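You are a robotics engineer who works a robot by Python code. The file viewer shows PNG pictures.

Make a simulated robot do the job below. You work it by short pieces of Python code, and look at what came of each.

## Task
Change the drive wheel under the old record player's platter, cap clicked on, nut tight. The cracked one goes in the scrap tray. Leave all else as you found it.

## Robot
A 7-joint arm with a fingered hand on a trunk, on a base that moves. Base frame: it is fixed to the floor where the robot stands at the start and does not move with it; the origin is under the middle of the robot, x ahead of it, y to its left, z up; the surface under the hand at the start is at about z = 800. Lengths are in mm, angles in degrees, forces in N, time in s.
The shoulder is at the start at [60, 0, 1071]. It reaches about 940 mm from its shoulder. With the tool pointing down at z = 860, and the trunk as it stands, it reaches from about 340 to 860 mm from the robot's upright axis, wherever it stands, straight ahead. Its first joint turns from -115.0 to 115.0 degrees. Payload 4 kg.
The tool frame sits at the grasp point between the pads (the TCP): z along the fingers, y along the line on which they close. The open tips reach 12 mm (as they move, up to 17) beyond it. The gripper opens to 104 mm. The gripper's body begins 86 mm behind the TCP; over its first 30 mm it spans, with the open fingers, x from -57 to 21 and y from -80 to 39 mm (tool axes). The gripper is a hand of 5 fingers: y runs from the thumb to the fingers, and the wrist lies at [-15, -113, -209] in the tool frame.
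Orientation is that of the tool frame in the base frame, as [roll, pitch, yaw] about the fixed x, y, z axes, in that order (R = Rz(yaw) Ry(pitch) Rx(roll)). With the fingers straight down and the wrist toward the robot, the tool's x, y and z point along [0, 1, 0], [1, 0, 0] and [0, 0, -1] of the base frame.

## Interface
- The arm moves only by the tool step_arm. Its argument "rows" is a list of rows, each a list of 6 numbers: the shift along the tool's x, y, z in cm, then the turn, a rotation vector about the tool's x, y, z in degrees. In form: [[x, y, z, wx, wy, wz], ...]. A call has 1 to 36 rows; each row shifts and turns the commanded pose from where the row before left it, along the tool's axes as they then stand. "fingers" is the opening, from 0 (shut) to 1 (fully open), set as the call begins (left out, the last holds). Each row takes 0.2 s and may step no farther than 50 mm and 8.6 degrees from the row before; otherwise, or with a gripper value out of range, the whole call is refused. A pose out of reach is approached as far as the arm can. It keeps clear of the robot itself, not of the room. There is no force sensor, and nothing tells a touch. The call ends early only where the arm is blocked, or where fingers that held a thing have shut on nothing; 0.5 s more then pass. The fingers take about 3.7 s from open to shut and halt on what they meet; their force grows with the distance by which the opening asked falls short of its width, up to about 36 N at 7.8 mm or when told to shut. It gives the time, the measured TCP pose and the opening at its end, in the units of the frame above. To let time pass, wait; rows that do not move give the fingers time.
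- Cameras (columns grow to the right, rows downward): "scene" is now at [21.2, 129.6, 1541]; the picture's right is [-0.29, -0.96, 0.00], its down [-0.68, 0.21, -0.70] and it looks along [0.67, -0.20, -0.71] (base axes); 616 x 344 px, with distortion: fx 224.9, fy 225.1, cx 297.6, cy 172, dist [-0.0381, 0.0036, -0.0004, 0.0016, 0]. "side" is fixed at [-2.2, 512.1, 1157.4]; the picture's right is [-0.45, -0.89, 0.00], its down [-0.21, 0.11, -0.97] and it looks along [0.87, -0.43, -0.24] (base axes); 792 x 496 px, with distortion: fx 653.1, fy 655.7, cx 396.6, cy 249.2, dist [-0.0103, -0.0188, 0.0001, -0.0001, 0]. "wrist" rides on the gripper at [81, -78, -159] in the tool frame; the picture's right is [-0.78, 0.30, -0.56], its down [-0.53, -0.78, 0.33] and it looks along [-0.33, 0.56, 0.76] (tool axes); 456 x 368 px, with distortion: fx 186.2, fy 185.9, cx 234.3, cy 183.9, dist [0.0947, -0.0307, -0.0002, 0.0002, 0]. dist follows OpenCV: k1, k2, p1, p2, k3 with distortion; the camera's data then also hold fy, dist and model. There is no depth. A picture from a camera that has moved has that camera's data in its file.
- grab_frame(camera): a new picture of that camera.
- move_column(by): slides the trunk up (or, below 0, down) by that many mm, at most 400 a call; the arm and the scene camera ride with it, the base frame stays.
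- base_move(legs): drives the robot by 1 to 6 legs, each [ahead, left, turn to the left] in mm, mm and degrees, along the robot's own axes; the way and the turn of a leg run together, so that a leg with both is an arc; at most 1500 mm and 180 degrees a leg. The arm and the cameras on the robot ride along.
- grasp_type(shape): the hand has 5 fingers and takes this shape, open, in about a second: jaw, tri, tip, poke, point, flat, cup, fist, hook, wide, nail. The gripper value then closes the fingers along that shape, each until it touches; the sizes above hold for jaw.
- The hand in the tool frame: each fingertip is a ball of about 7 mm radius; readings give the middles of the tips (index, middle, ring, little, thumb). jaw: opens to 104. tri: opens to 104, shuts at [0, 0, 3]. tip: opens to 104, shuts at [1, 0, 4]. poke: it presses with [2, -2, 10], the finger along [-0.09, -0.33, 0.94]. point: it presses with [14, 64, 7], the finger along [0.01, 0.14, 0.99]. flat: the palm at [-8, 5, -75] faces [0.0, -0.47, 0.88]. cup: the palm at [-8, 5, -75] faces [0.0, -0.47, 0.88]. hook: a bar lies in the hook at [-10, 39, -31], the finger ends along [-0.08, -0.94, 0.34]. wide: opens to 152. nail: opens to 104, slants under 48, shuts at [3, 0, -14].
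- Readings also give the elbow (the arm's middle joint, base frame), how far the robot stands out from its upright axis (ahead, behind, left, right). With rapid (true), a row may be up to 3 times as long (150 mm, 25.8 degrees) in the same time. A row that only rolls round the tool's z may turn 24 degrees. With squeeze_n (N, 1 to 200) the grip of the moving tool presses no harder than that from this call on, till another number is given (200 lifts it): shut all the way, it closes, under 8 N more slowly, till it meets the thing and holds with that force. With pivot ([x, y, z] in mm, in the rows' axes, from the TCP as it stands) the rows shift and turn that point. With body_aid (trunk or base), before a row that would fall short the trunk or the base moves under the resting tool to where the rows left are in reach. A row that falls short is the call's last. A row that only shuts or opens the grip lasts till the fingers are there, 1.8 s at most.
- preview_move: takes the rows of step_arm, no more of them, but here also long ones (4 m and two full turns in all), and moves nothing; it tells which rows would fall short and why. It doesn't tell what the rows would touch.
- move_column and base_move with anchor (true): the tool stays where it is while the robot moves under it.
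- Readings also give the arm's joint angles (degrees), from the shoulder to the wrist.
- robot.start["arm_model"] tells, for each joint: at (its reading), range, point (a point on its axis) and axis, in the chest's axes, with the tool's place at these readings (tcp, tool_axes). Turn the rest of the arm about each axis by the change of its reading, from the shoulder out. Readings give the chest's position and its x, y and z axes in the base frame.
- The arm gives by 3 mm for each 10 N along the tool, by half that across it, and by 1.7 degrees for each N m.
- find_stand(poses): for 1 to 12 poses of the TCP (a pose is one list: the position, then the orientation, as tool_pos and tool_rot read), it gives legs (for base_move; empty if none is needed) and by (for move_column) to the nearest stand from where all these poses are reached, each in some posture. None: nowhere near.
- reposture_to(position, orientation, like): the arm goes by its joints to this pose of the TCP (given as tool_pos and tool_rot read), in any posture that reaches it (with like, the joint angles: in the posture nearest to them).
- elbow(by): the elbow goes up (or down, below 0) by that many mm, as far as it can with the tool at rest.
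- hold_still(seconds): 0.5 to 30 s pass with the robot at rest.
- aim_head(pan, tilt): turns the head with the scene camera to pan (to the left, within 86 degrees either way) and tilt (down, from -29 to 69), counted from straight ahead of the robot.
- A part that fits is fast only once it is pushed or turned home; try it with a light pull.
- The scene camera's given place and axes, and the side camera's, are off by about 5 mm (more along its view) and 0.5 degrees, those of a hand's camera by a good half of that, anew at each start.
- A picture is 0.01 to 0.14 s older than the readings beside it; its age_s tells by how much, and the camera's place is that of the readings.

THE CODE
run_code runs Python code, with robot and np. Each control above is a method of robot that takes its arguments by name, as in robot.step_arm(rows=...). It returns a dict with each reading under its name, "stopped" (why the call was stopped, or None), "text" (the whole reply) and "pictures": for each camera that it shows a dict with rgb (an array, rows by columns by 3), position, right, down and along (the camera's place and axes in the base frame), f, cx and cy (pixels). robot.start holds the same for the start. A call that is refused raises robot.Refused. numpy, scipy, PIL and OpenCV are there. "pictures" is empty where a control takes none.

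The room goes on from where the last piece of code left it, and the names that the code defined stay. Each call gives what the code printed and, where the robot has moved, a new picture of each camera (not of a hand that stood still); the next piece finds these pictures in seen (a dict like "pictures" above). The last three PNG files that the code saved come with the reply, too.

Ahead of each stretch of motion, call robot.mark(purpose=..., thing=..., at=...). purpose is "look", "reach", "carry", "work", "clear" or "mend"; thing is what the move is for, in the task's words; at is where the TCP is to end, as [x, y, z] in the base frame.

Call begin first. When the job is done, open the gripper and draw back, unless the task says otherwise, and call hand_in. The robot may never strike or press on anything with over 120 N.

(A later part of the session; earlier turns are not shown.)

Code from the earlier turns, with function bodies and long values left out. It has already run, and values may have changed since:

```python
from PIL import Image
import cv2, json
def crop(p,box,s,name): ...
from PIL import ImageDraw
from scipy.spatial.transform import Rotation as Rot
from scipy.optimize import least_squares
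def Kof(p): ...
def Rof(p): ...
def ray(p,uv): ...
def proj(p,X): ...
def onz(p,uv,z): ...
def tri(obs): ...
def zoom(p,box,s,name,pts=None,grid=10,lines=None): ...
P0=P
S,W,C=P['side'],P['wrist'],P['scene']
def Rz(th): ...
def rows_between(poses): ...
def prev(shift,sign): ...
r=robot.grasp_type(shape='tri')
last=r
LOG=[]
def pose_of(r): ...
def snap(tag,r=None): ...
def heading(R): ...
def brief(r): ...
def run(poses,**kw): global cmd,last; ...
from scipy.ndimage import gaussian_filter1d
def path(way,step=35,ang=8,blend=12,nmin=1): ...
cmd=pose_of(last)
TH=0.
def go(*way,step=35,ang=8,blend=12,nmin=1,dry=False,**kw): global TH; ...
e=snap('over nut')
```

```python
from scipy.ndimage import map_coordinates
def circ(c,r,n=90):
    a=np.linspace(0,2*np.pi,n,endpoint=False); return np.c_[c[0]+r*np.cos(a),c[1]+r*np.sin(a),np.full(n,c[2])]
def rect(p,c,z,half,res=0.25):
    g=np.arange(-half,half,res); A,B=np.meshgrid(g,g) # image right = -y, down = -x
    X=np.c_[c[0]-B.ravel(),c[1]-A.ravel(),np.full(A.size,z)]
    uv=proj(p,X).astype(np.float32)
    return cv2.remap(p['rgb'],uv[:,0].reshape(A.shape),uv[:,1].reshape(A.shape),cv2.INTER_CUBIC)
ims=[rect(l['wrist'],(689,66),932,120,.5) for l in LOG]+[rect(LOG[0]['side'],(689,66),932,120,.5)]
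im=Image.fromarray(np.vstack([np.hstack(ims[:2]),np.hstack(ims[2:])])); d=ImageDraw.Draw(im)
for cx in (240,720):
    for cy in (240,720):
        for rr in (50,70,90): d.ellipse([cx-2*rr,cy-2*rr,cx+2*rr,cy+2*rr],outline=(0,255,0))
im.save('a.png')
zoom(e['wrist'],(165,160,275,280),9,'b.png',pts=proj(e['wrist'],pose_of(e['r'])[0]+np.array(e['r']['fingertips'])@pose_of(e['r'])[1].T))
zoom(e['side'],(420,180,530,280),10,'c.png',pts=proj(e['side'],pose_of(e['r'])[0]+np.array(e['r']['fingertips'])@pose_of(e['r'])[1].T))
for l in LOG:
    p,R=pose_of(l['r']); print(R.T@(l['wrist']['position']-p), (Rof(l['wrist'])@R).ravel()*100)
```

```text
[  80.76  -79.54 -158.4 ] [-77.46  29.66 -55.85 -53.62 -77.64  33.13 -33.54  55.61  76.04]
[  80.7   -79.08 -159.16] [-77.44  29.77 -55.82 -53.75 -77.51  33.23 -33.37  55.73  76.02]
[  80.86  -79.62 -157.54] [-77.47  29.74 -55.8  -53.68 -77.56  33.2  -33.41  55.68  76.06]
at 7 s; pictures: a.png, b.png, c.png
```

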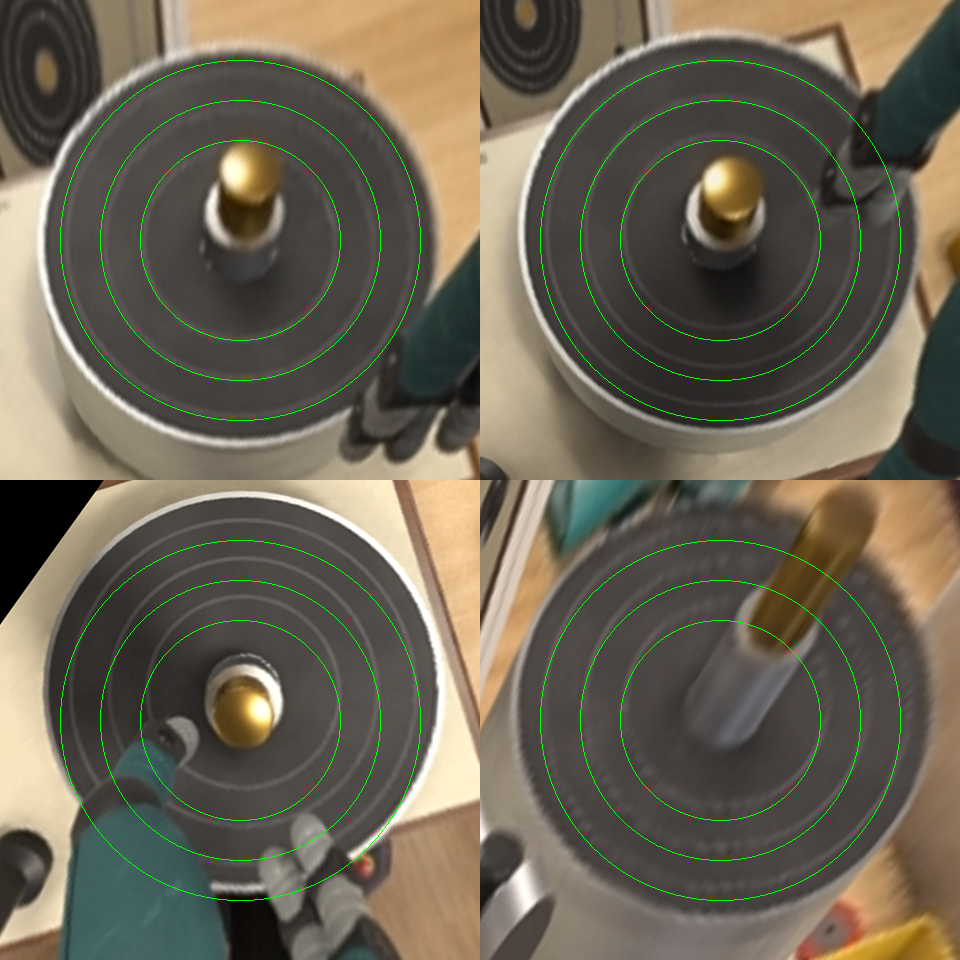

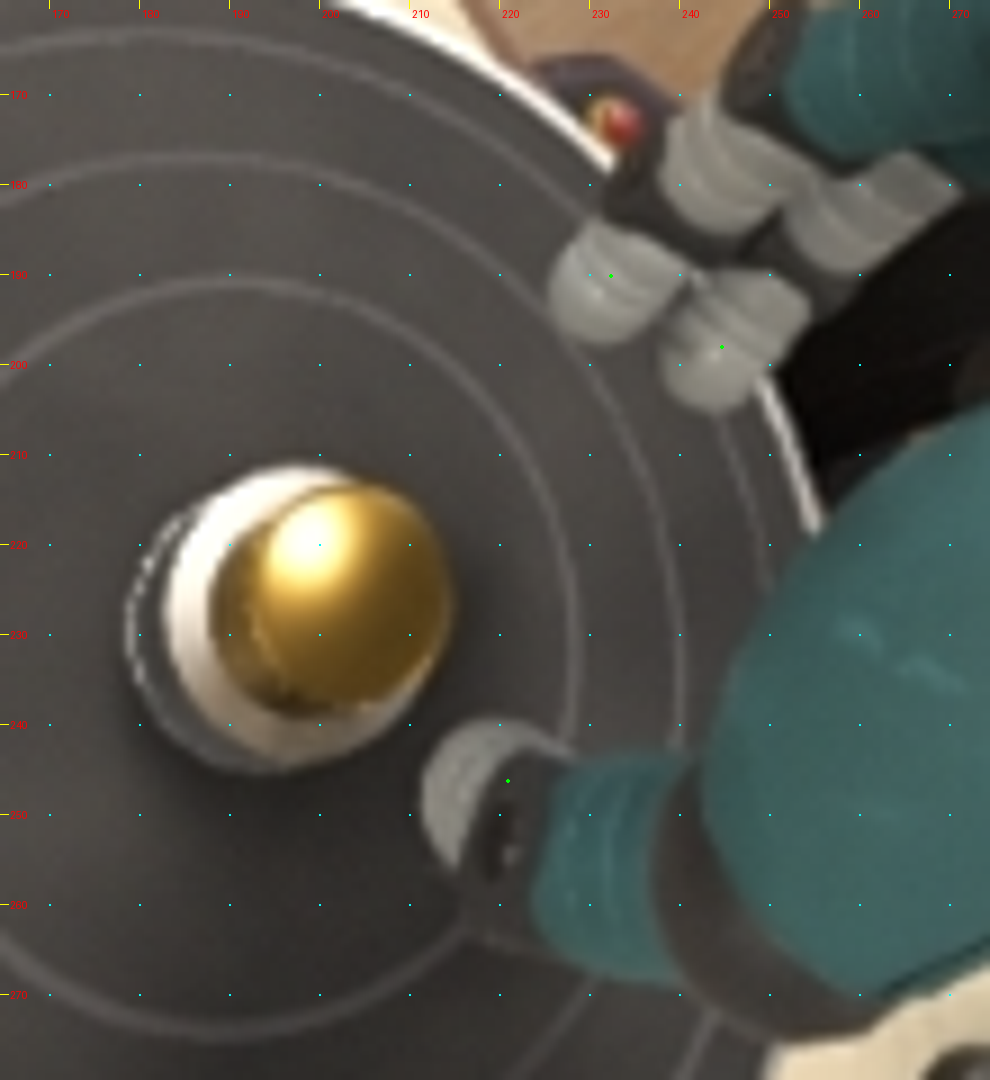

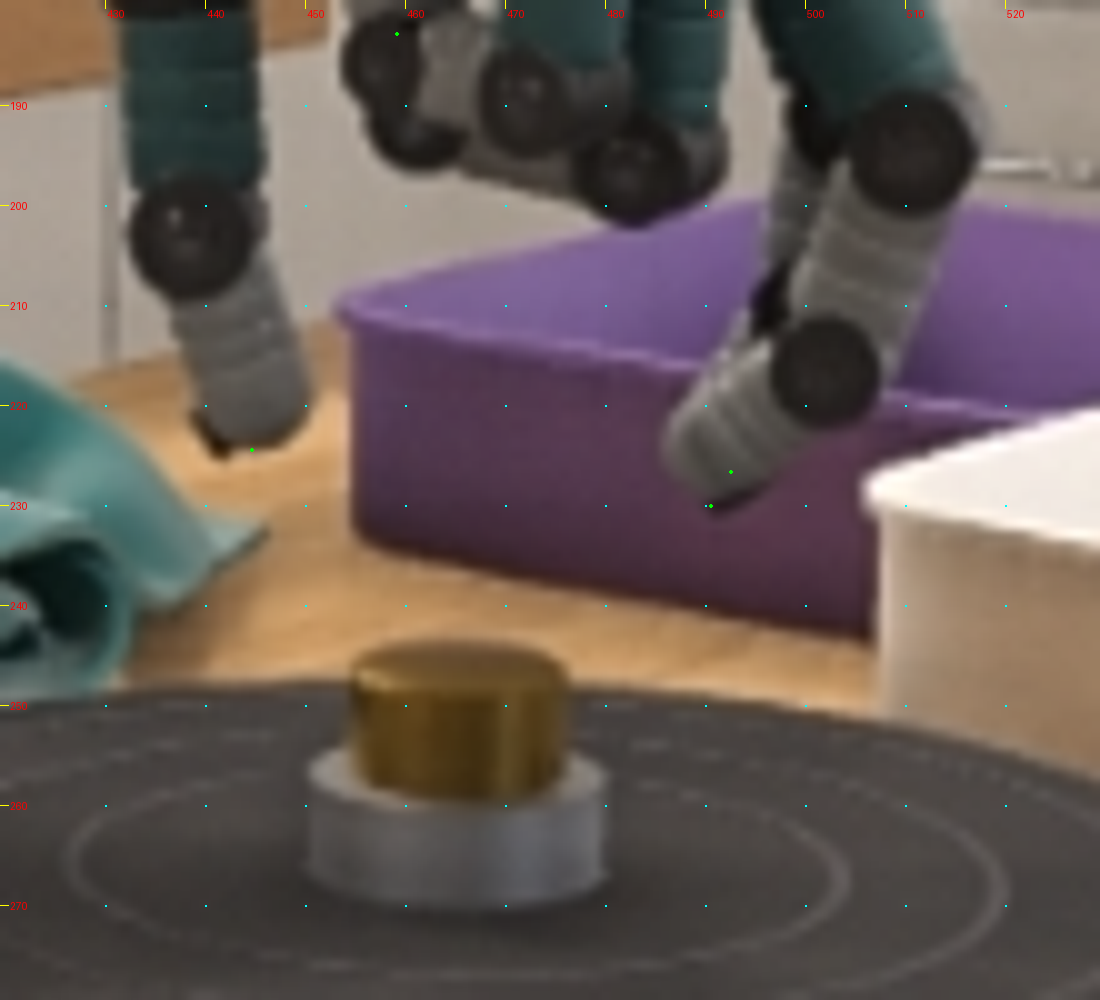

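```python
def gray(p): return p['rgb'].astype(float).mean(2)
def find_circle(p,c,r,kind,win=4,n=72,thr=3,G=None):
    """kind: 'ridge', '+' (brighter outward), '-' ; win in mm"""
    G=gray(p) if G is None else G
    out=[];t=np.linspace(-win,win,41)
    for a in np.linspace(0,2*np.pi,n,endpoint=False):
        X=np.c_[c[0]+(r+t)*np.cos(a),c[1]+(r+t)*np.sin(a),np.full(41,c[2])]
        uv=proj(p,X)
        if uv.min()<1 or uv[:,0].max()>G.shape[1]-2 or uv[:,1].max()>G.shape[0]-2: continue
        x0,y0=np.maximum(uv.min(0).astype(int)-5,0); x1,y1=uv.max(0).astype(int)+6
        v=map_coordinates(G[y0:y1,x0:x1],[uv[:,1]-y0,uv[:,0]-x0],order=3,mode='nearest')
        if kind=='ridge': s=gaussian_filter1d(v,2); s=s-np.linspace(s[0],s[-1],41); ok=abs(v[0]-v[-1])<10 and s.max()<45
        else: s=gaussian_filter1d(v,2,order=1)*(1 if kind=='+' else -1)*40/(2*win); ok=True
        i=s.argmax()
        if ok and 3<i<37 and s[i]>thr:
            o=(s[i-1]-s[i+1])/(2*(s[i-1]-2*s[i]+s[i+1])); out.append(uv[i]+o*(uv[i+1]-uv[i]))
    return np.array(out).reshape(-1,2)
def onzs(p,UV,z):
    n=cv2.undistortPointsIter(np.array(UV,float).reshape(-1,1,2),Kof(p),np.array(p['dist'],float),None,None,(3,50,1e-9))[:,0]
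    d=np.c_[n,np.ones(len(n))]@Rof(p); return p['position']+d*((z-p['position'][2])/d[:,2])[:,None]
def fitc(p,UV,z,r=None):
    X=onzs(p,UV,z)[:,:2]; c0=X.mean(0); r0=np.linalg.norm(X-c0,axis=1).mean()
    f=lambda v:np.linalg.norm(X-v[:2],axis=1)-(v[2] if r is None else r)
    s=least_squares(f,[*c0,r0],loss='soft_l1',f_scale=.3); return s.x,f(s.x)
RINGS={}
def rings(i,cam,c,p=None):
    p=p or LOG[i][cam]; L=[]
    for r0 in (48,67,86):
        UV=find_circle(p,c,r0,'ridge',5); v,res=fitc(p,UV,c[2])
        UV=find_circle(p,(*v[:2],c[2]),v[2],'ridge',4); v,res=fitc(p,UV,c[2]); k=abs(res)<(1 if cam=='wrist' else 1.6)
        print(i,cam,v,k.sum(),res[k].std().round(2)); L.append(UV[k])
    RINGS[(i,cam)]=L
rings(0,'wrist',(689,66,932));rings(1,'wrist',(693,66,932));rings(2,'wrist',(703,65,932));rings(0,'side',(694,63,932))
zoom(LOG[1]['wrist'],(0,20,280,270),4.5,'a.png',grid=20)
zoom(LOG[2]['wrist'],(0,30,330,368),3.5,'b.png',grid=20)
zoom(LOG[2]['scene'],(200,140,370,260),7,'c.png',grid=10)
```

```text
0 wrist [687.56  66.36  48.  ] 64 0.31
0 wrist [687.6   66.37  67.23] 69 0.32
0 wrist [687.66  66.38  86.46] 71 0.3
1 wrist [693.4   65.94  48.16] 68 0.18
1 wrist [693.33  66.02  67.37] 65 0.16
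1 wrist [693.35  66.05  86.66] 64 0.24
2 wrist [703.19  64.58  47.82] 65 0.1
2 wrist [703.19  64.58  66.94] 64 0.14
2 wrist [703.19  64.57  86.09] 58 0.16
0 side [696.73  63.49  50.42] 57 0.58
0 side [696.89  63.26  70.46] 53 0.56
0 side [696.72  63.33  90.6 ] 55 0.6
at 7 s; pictures: a.png, b.png, c.png
```

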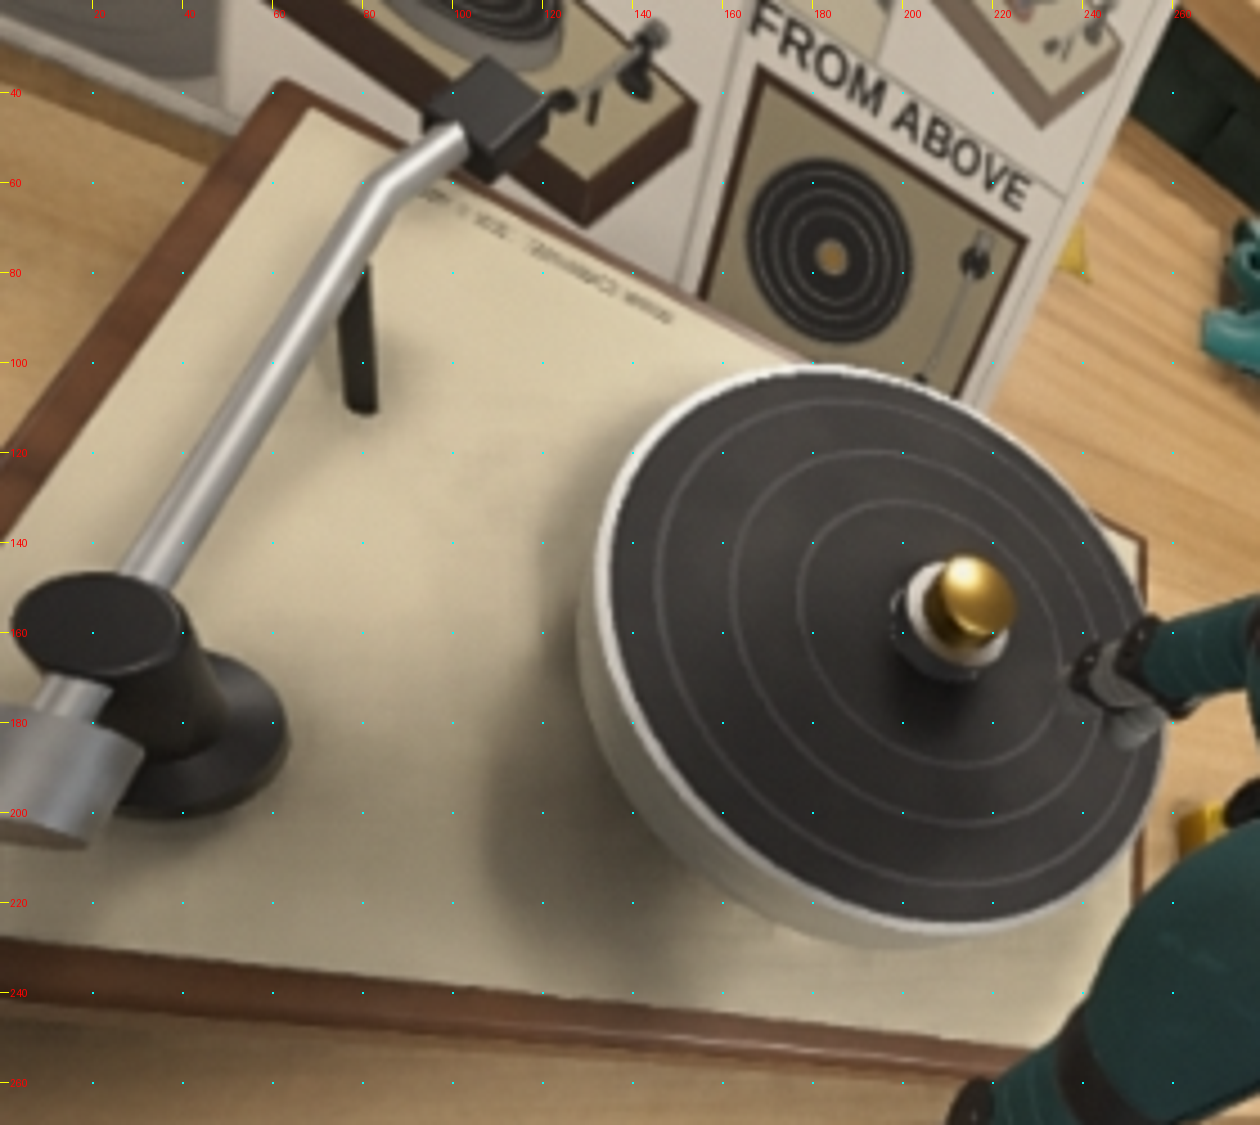

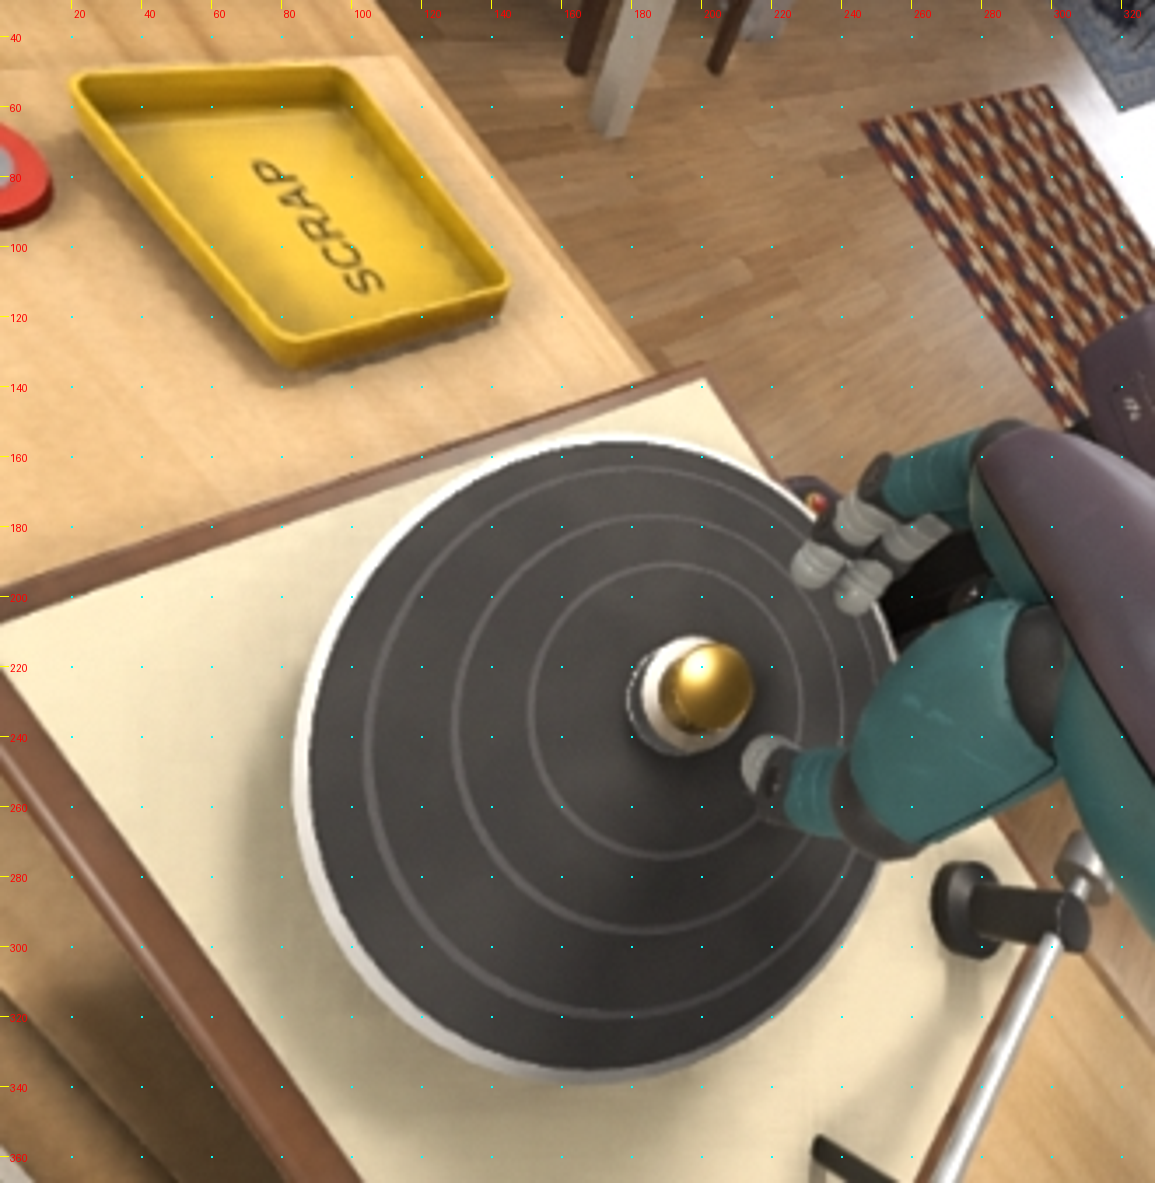

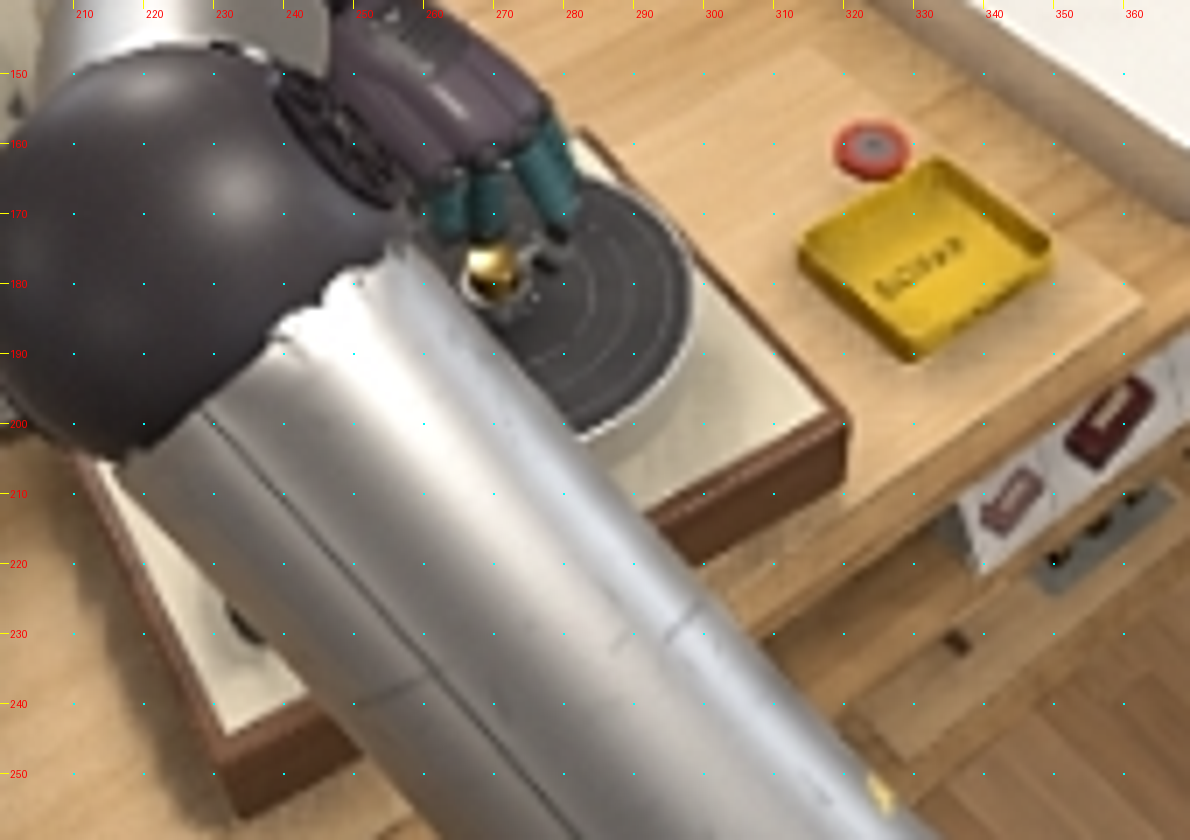

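```python
def corr(p,v,w=None):
    q=dict(p); R=Rof(p); U,_,Vt=np.linalg.svd(R); R=U@Vt
    pos=np.array(p['position'],float)+R.T@v[:3]; R=Rot.from_rotvec(v[3:6],degrees=True).as_matrix().T@R
    if w is not None: pos=pos+w[:3]; R=R@Rot.from_rotvec(w[3:],degrees=True).as_matrix().T
    q['position']=pos;q['right'],q['down'],q['along']=R; return q
PTS={'dNL':[(0,'side',(420,378.5)),(0,'wrist',(54.2,134.2)),(0,'scene',(229,214)),(2,'scene',(231.7,244.5))],
 'dFL':[(0,'side',(273.5,313.7)),(0,'wrist',(118.5,18)),(0,'scene',(205.5,172)),(1,'wrist',(68.2,43.2))],
 'dNR':[(0,'side',(600,302)),(0,'wrist',(263.3,201)),(2,'wrist',(201.2,137.3)),(2,'scene',(317.7,198))],
 'cbl':[(0,'side',(145.5,400)),(0,'scene',(174,192.5))],'ctl':[(0,'side',(64,161)),(0,'scene',(135.5,124.5))],'ctr':[(0,'side',(325,140)),(0,'scene',(234.5,93))],
 'cdot':[(0,'side',(330.5,285.3)),(0,'wrist',(204.2,53.7)),(1,'wrist',(184.6,76.7)),(0,'scene',(234.1,148.8))],
 'cfa':[(0,'side',(292.7,259.7)),(0,'wrist',(192.8,14.6)),(1,'wrist',(168,33.5)),(0,'scene',(220.2,142.6))],
 'cfb':[(0,'side',(357.5,243.5)),(0,'wrist',(241.5,50.7)),(1,'wrist',(228.3,73)),(0,'scene',(245.8,132.2))],
 'bNR':[(0,'side',(679.5,308)),(2,'scene',(363,182.3)),(2,'wrist',(113,46))],
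}
KNOWN=[]
def tipw(l,k): p,R=pose_of(l['r']); return p+R@np.array(l['r']['fingertips'][k])
KNOWN+=[(2,'wrist',(231.3,191.8),tipw(LOG[2],0),1.),(2,'wrist',(243.8,199.3),tipw(LOG[2],1),1.),(2,'wrist',(219.3,247.3),tipw(LOG[2],4),1.),(0,'side',(444.8,219.2),tipw(LOG[2],4),1.),(0,'side',(490.8,225.3),tipw(LOG[2],1),1.)]
def BA(show=True):
    global CAL,PL,PW,FR
    fr=sorted({(i,c) for (i,c) in RINGS if c!='side'}|{(i,c) for o in PTS.values() for i,c,_ in o if c!='side'}|{(k[0],k[1]) for k in KNOWN if k[1]!='side'})
    names=list(PTS); X0=[tri([(LOG[i][c],uv) for i,c,uv in PTS[n]])[0] for n in names]
    x0=np.r_[np.zeros(18),699,64,923,1.,np.zeros(6*len(fr)),np.ravel(X0)]
    def un(x):
        cal={'wrist':x[:6],'side':x[6:12],'scene':x[12:18]}; F={k:x[22+6*j:28+6*j] for j,k in enumerate(fr)}
        return cal,x[18:22],F,dict(zip(names,x[22+6*len(fr):].reshape(-1,3)))
    def f(x):
        cal,pl,F,Xs=un(x); cams={k:corr(LOG[k[0]][k[1]],cal[k[1]],F[k]) for k in fr}; cams[(0,'side')]=corr(LOG[0]['side'],cal['side'])
        r=[cal['wrist']/[2,2,3,.25,.25,.25],cal['side']/[4,4,7,.4,.4,.4],cal['scene']/[4,4,7,.4,.4,.4]]+[F[k]/[.6,.6,.6,.06,.06,.06] for k in fr]
        for k,L in RINGS.items():
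            for UV,r0 in zip(L,(50,70,90)):
                X=onzs(cams[k],UV,pl[2]); r.append((np.linalg.norm(X[:,:2]-pl[:2],axis=1)-r0*pl[3])/(.5 if k[1]=='wrist' else 1.2))
        for n in names:
            for i,c,uv in PTS[n]: r.append((proj(cams[(i,c)],Xs[n])[0]-uv)/.5)
        for i,c,uv,X,s in KNOWN: r.append((proj(cams[(i,c)],X)[0]-uv)/s)
        return np.concatenate(r)
    s=least_squares(f,x0,loss='soft_l1',f_scale=2); CAL,PL,FR,PW=un(s.x)
    sd=np.sqrt(np.diag(np.linalg.inv(s.jac.T@s.jac)))
    if show:
        print(CAL,'\nplatter',PL,sd[18:22],PL[3]*100,'cost',s.cost);print(FR);print(PW)
BA()
def cam(l,c): return corr(l[c],CAL[c])
Sc=cam(LOG[0],'side')
def onaxis(p,uv,xy):
    o,d=ray(p,uv); t=np.dot(np.array(xy)-o[:2],d[:2])/np.dot(d[:2],d[:2]); return o+t*d
for v in (246.2,256.6,266.6): print(onaxis(Sc,(465.4,v),PL[:2]))
```

```text
{'wrist': array([ 0.34, -1.37, -1.72, -0.13,  0.22, -0.01]), 'side': array([ 0.38,  4.06,  9.48, -0.12, -0.07,  0.07]), 'scene': array([ 1.05,  0.46,  2.73,  0.03, -0.11, -0.24])} 
platter [698.87  63.93 925.68   1.  ] [0.49 0.41 0.72 0.  ] 99.69012948414652 cost 82.59788715473428
{(0, 'scene'): array([-0.04,  0.13, -0.01,  0.02,  0.  ,  0.02]), (0, 'wrist'): array([ 0.36, -0.19,  0.21,  0.03,  0.03, -0.  ]), (1, 'wrist'): array([-0.76,  0.02, -0.54, -0.03,  0.01, -0.01]), (2, 'scene'): array([ 0.03, -0.15, -0.02, -0.02, -0.  , -0.01]), (2, 'wrist'): array([-0.09, -0.44,  0.42, -0.02,  0.03,  0.  ])}
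{'dNL': array([514.69, 229.86, 879.62]), 'dFL': array([757.34, 304.38, 880.14]), 'dNR': array([612.09, -90.81, 879.44]), 'cbl': array([753.27, 461.35, 801.05]), 'ctl': array([ 891.27,  516.92, 1065.69]), 'ctr': array([1040.02,  126.08, 1065.67]), 'cdot': array([892.52, 178.45, 862.44]), 'cfa': array([898.33, 233.42, 906.78]), 'cfb': array([944.1 , 111.05, 908.15]), 'bNR': array([ 688.26, -335.77,  808.85])}
[698.93  64.01 952.01]
[698.75  63.73 938.21]
[698.58  63.47 924.83]
at 7 s; pictures: none, as the robot has not moved
```

```python
AX=np.array([698.9,63.9])
def tcp_for(xy,z,th,g=(0.2,1.5),err=(0,0,0)):
    p=np.array([xy[0],xy[1],z])-Rz(th)@np.array([g[0],g[1],0])-np.array(err); return (*p,th)
er=pose_of(last)[0]-cmd[0]
t=tcp_for(AX,951,-135,err=er)
robot.mark(purpose="reach",thing="nut",at=[700,65,951])
go(tcp_for(AX,972,-135,err=er),t,step=12,blend=4)
e=snap('at nut')
rings(len(LOG)-1,'wrist',(*AX,925.6),p=cam(e,'wrist'))
def tipsw(l): p,R=pose_of(l['r']); return p+np.array(l['r']['fingertips'])[[0,1,4]]@R.T
zoom(e['wrist'],(175,160,285,280),9,'b.png',pts=proj(cam(e,'wrist'),tipsw(e)))
zoom(e['side'],(420,200,520,280),10,'c.png',pts=proj(Sc,tipsw(e)))
```

```text
t 9.0 pos [702.1  63.5 950.6] rot [179.9, -0.4, -45.0] th -135.0 w 46.5 stop None 
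  err [-0.32 -0.4   0.3 ] [-0.35 -0.21 -0.  ] tips [[9.4, 30.0, 4.0], [-8.9, 30.8, 4.5], [0.1, -30.5, 3.2]] 
  q [-32.9, 59.4, -41.6, 56.1, 9.4, 101.3, 134.1] chest [118.0, 1.1, 1070.7]
3 wrist [698.49  63.73  50.1 ] 48 0.15
3 wrist [698.49  63.8   70.17] 53 0.16
3 wrist [698.63  63.88  90.12] 54 0.13
at 9 s; pictures: scene, wrist, side, b.png, c.png
```

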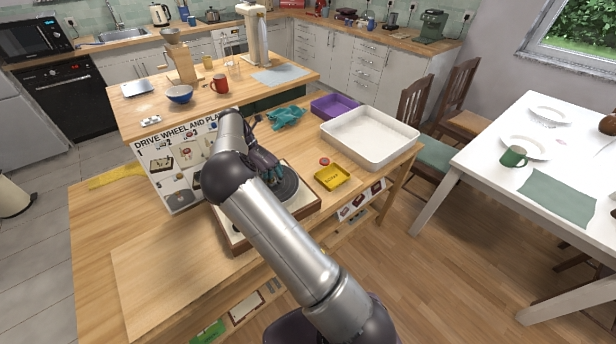

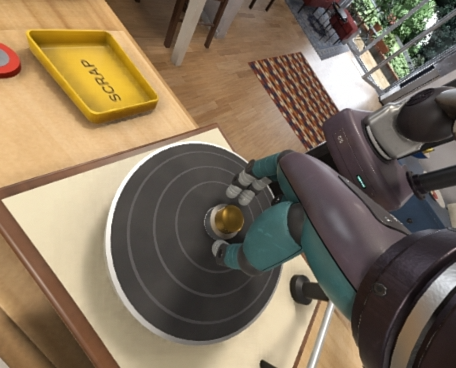

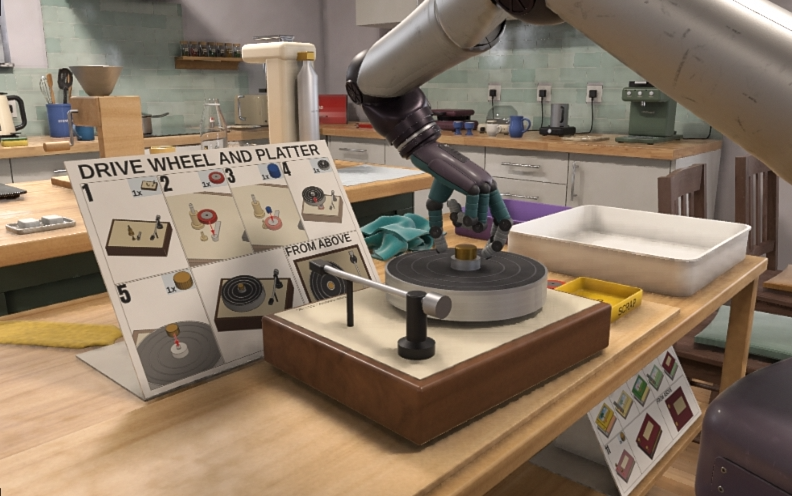

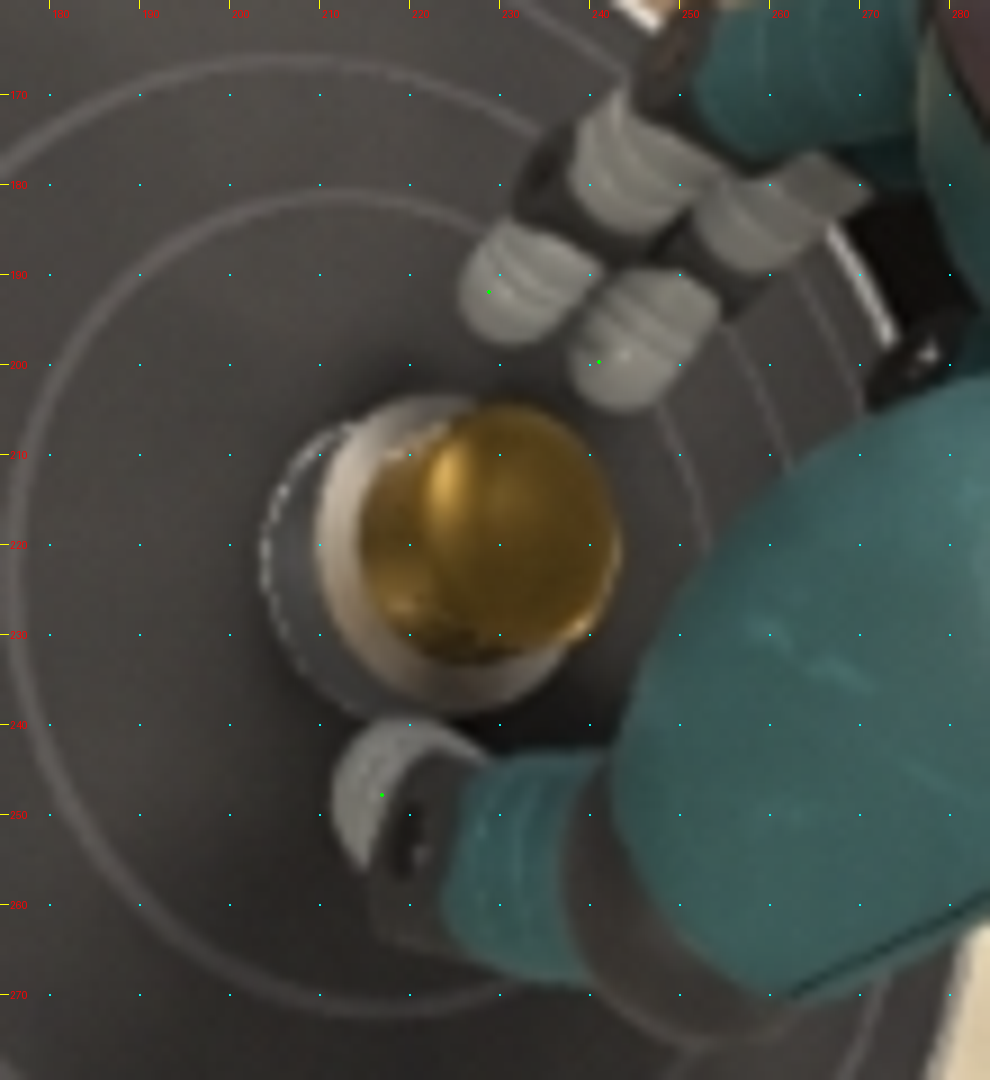

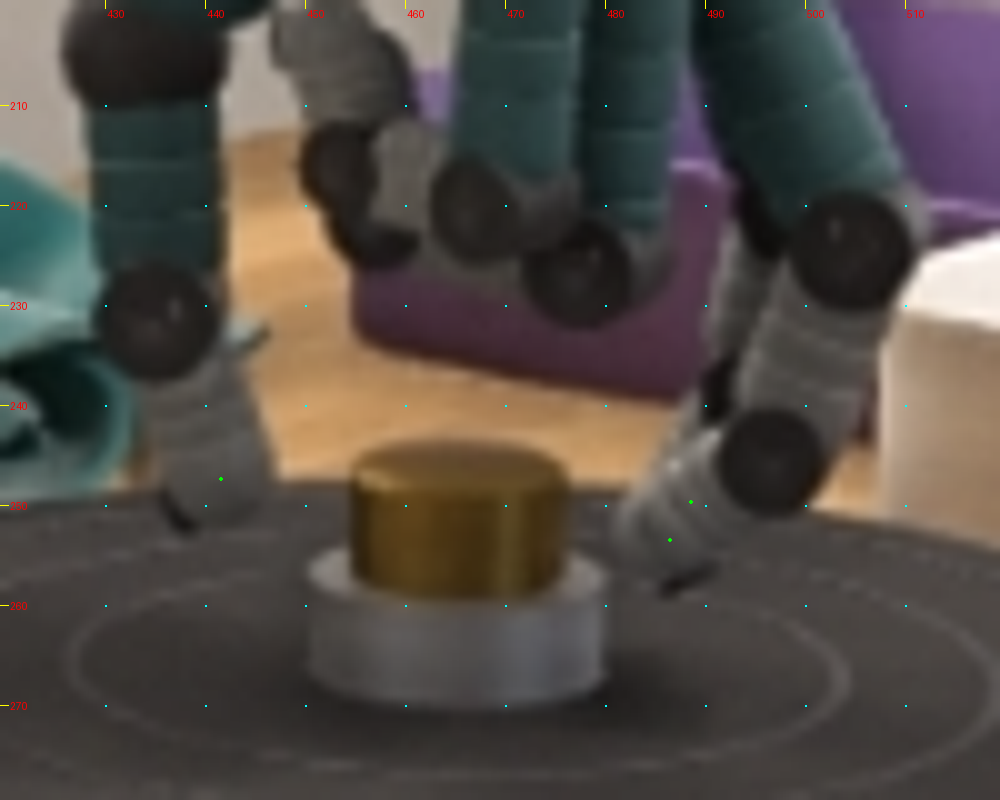

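```python
def toolcam(raw=False):
    ps=[];Rs=[]
    for l in LOG:
        p,R=pose_of(l['r']); ps.append(R.T@(l['wrist']['position']-p)); Rs.append(Rof(l['wrist'])@R)
    q=dict(LOG[-1]['wrist']); q['position']=np.mean(ps,0); q['right'],q['down'],q['along']=np.mean(Rs,0)
    return (q if raw else corr(q,CAL['wrist'])),np.array(ps)
WT,ps=toolcam(); print(ps)
print(proj(WT,np.array(last['fingertips'])[[0,1,4]]))
def plane_pose(WT,L,radii=(50,70,90)):
    # pose of the platter's top in the tool frame
    N=[np.c_[cv2.undistortPointsIter(UV.reshape(-1,1,2),Kof(WT),np.array(WT['dist'],float),None,None,(3,50,1e-9))[:,0],np.ones(len(UV))]@Rof(WT) for UV in L]
    def f(v):
        n=np.array([v[3],v[4],1]);o=WT['position'];out=[]
        for d,r0 in zip(N,radii):
            X=o+d*((v[:3]-o)@n/(d@n))[:,None]; out.append(np.linalg.norm(X-v[:3],axis=1)-r0)
        return np.concatenate(out)
    s=least_squares(f,[0,0,25,0,0],loss='soft_l1',f_scale=.2); return s.x[:3],np.degrees(s.x[3:]),f(s.x).std()
for i in range(4):
    c,t,s=plane_pose(WT,RINGS[(i,'wrist')]); p,R=pose_of(LOG[i]['r']); print(i,c,t,s,p+R@c)
print(robot.grab_frame(camera='wrist')['text'])
```

```text
[[  80.76  -79.54 -158.4 ]
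 [  80.7   -79.08 -159.16]
 [  80.86  -79.62 -157.54]
 [  79.6   -77.93 -159.68]]
[[230.27 191.36]
 [242.51 199.15]
 [218.75 247.1 ]]
0 [ 79.58 -94.51 -87.41] [-608.18   92.73] 15.412027562029264 [ 385.33  109.84 1086.51]
1 [ 33.15 103.55  73.21] [ 0.08 -0.02] 0.16590654518979273 [700.02  63.45 925.11]
2 [ 9.71 -6.24 64.97] [-0.27 -0.1 ] 0.11172449785415409 [698.    64.45 925.8 ]
3 [-1.72  1.01 25.51] [-0.3  -0.27] 0.14533222308971086 [700.26  63.84 925.08]
taken
at 9 s; pictures: none, as the robot has not moved
```

```python
p=cmd[0]+cmd[1]@np.array([-1.5,-0.3,0])+[0,0,0.2]
robot.mark(purpose="reach",thing="nut",at=[float(v) for v in p])
run([(p,cmd[1]),(p,cmd[1]),(p,cmd[1])],fingers=0.0)
def tcam(l): q=dict(WT); q['rgb']=l['wrist']['rgb']; return q
def platter_in_tool(l,c0):
    p=tcam(l); L=[]
    for r0 in (50,70,90):
        UV=find_circle(p,c0,r0,'ridge',5); v,res=fitc(p,UV,c0[2])
        UV=find_circle(p,(*v[:2],c0[2]),v[2],'ridge',4); v,res=fitc(p,UV,c0[2]); L.append(UV[abs(res)<.8])
    l['rings']=L
    c,t,s=plane_pose(p,L); print('platter in tool',c,'tilt',t,'rms %.2f'%s,[len(u) for u in L],'in cmd frame',cmd[0]+cmd[1]@c); return c
e=snap('nut gripped'); platter_in_tool(e,(0,1,25))
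def both(e,wb=(175,160,285,270),sb=(420,195,520,295),name='a.png',pw=None,ps=None):
    a=zoom(e['wrist'],wb,700/(wb[3]-wb[1]),name,pts=pw); b=zoom(e['side'],sb,700/(sb[3]-sb[1]),name,pts=ps)
    im=Image.new('RGB',(a.width+b.width,700)); im.paste(a,(0,0)); im.paste(b,(a.width,0)); im.save(name)
both(e)
```

```text
t 10.2 pos [700.4  66.6 951.1] rot [179.9, -0.4, -45.0] th -135.0 w 24.1 stop None 
  err [-1.17  1.43  0.6 ] [-0.35 -0.21 -0.  ] tips [[9.2, 19.8, 3.6], [-8.9, 18.4, 4.1], [0.0, -19.7, 2.8]] 
  q [-33.1, 59.3, -41.6, 56.3, 9.4, 101.3, 134.2] chest [118.0, 1.0, 1070.7]
platter in tool [-0.17  1.04 25.8 ] tilt [-0.26 -0.24] rms 0.12 [51, 52, 56] in cmd frame [700.71  64.56 924.7 ]
at 10 s; pictures: scene, wrist, side, a.png
```

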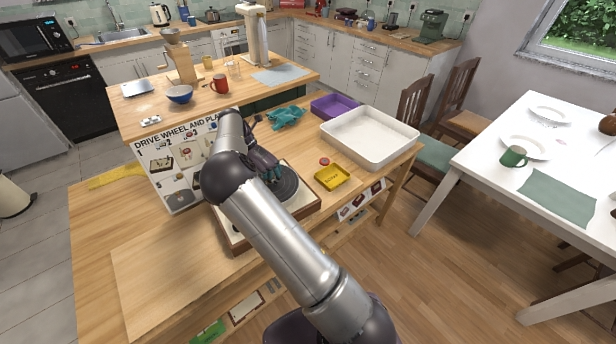

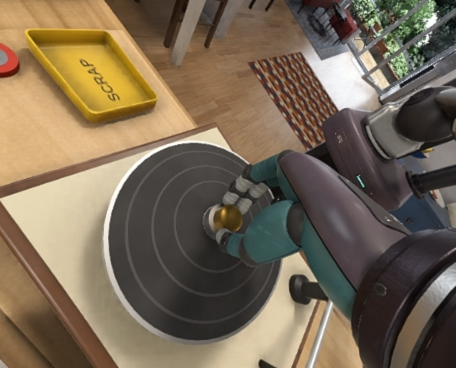

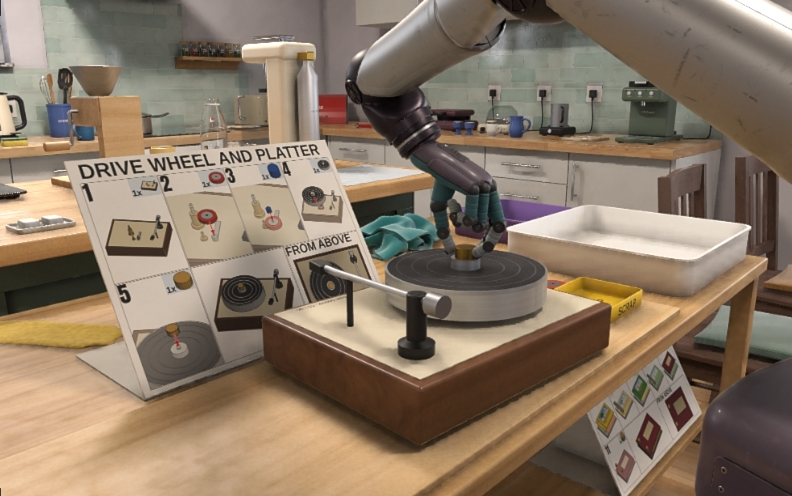

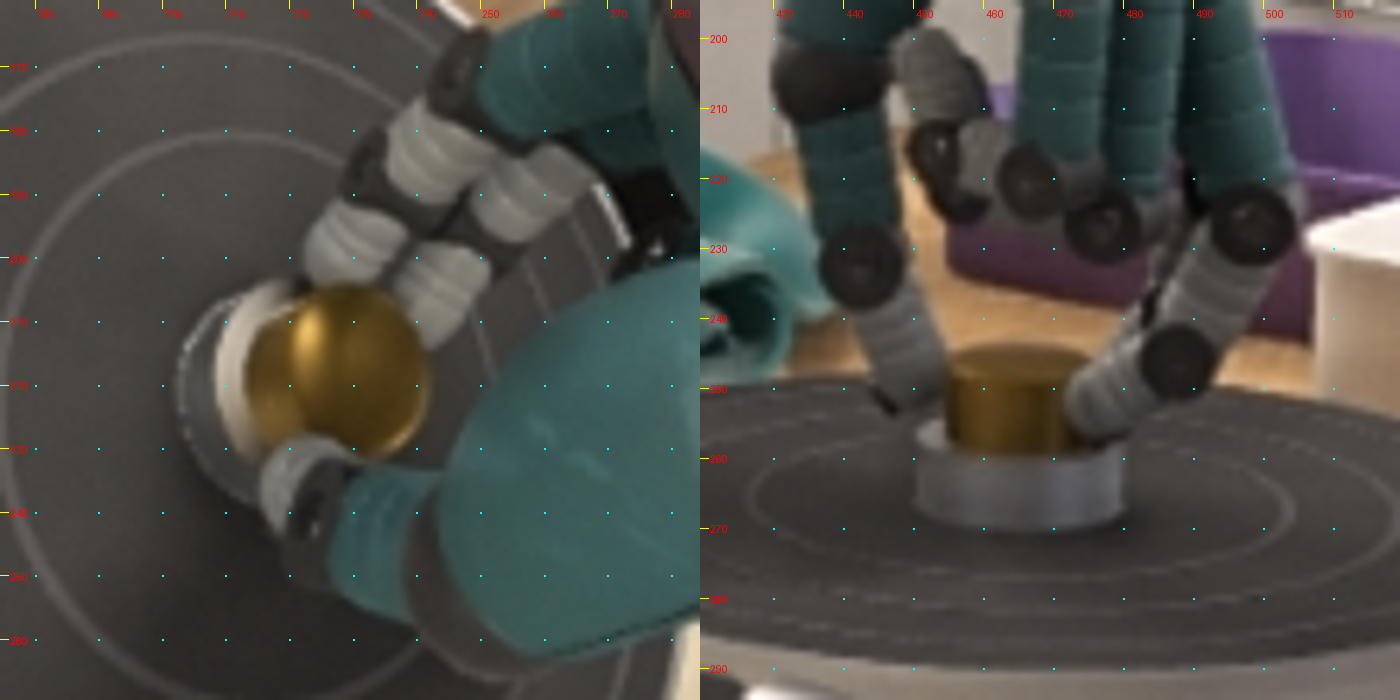

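```python
GN=np.array([0.8,1.1,0])
def turn(dth,dz,g=GN,ang=8,shift=(0,0),**kw):
    global TH
    c=cmd[0]+cmd[1]@g; n=int(np.ceil(abs(dth)/ang+1)); v=np.ones(n); v[0]=v[-1]=.5; t=np.cumsum(v)/v.sum()
    ps=[(c+np.array([shift[0],shift[1],dz])*s-Rz(TH+dth*s)@g,Rz(TH+dth*s)) for s in t]
    r=run(ps,**kw); TH+=dth; return r
robot.mark(purpose="work",thing="nut",at=[700,64,951])
turn(135,0.8)
e=snap('nut +135'); platter_in_tool(e,(0,1,26)); both(e)
def side_rings(e):
    p=cam(e,'side'); o=[]
    for r0 in (50,70,90):
        UV=find_circle(p,(*AX,925.4),r0,'ridge',4); v,res=fitc(p,UV,925.4,r0); o.append(v[:2])
    return np.mean(o,0)
print([side_rings(l) for l in LOG])
```

```text
t 14.5 pos [697.9  62.1 949.5] rot [179.7, 0.3, 90.0] th 0.0 w 17.6 stop None 
  err [-2.36 -0.93 -1.8 ] [-0.3 -0.3  0. ] tips [[6.4, 16.9, 3.6], [-7.9, 15.5, 3.0], [-4.1, -16.2, 1.7]] 
  q [-7.0, 24.5, -0.6, 106.7, -19.0, 12.3, 23.8] chest [117.8, 0.6, 1071.3]
platter in tool [ 1.12  0.58 23.92] tilt [ 0.31 -0.44] rms 0.12 [51, 55, 57] in cmd frame [700.83  64.15 927.38]
[array([699.51,  63.54]), array([699.52,  63.55]), array([699.4,  63.6]), array([699.45,  63.57]), array([699.49,  63.53]), array([699.38,  63.6 ])]
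at 14 s; pictures: scene, wrist, side, a.png
```

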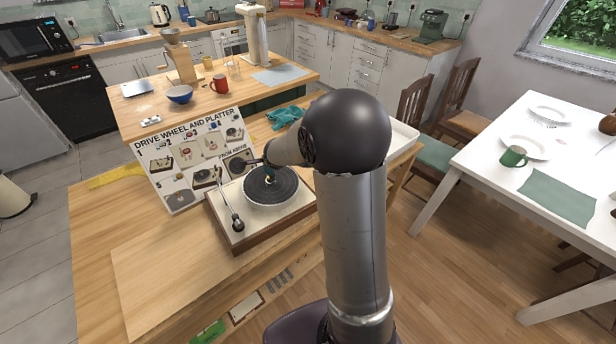

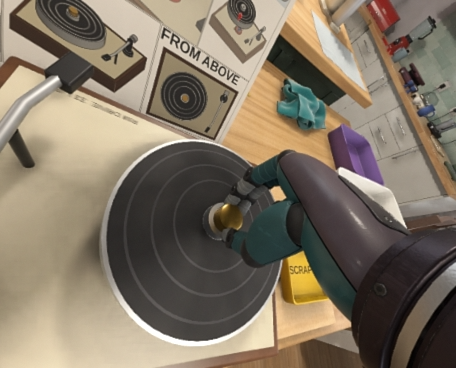

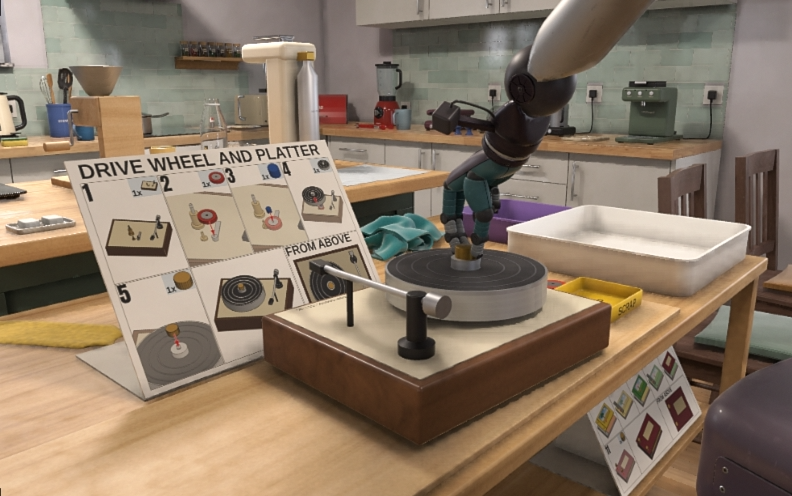

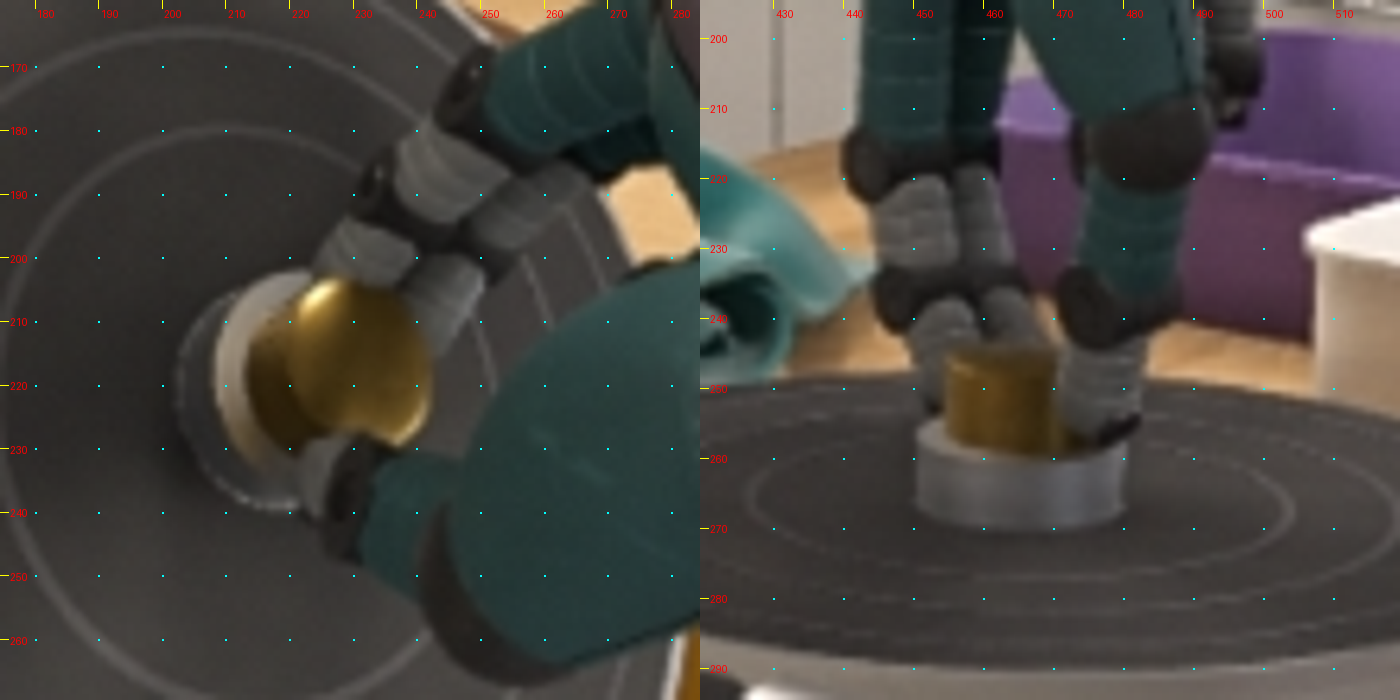

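```python
def stack(ims,name,cols=None):
    cols=cols or len(ims); w=max(i.width for i in ims);h=max(i.height for i in ims); rows=-(-len(ims)//cols)
    im=Image.new('RGB',(w*cols,h*rows))
    for k,i in enumerate(ims): im.paste(i,((k%cols)*w,(k//cols)*h))
    im.save(name)
def ringl(p,c,r): L=proj(p,circ(c,r,60)); return np.vstack([L,L[:1]])
def nutviews(ls,hs,name='a.png'):
    A=[];B=[]
    for l,h in zip(ls,hs):
        c,t,s=plane_pose(WT,l['rings']); n=np.array([*np.radians(t),1])
        A.append(zoom(l['wrist'],(198,195,250,245),10,name,grid=5,pts=np.vstack([proj(WT,circ(c-n*(27+h),14,24)),proj(WT,circ(c-n*13,19,24))])))
        B.append(zoom(l['side'],(445,232,485,272),13,name,grid=5,pts=proj(Sc,circ((*AX,952.3+h),14,12))))
    stack(A+B,name,len(ls))
LOG[3]['rings']=RINGS[(3,'wrist')]
nutviews([LOG[3],LOG[5]],[0,0])
```

```text
at 14 s; pictures: a.png
```

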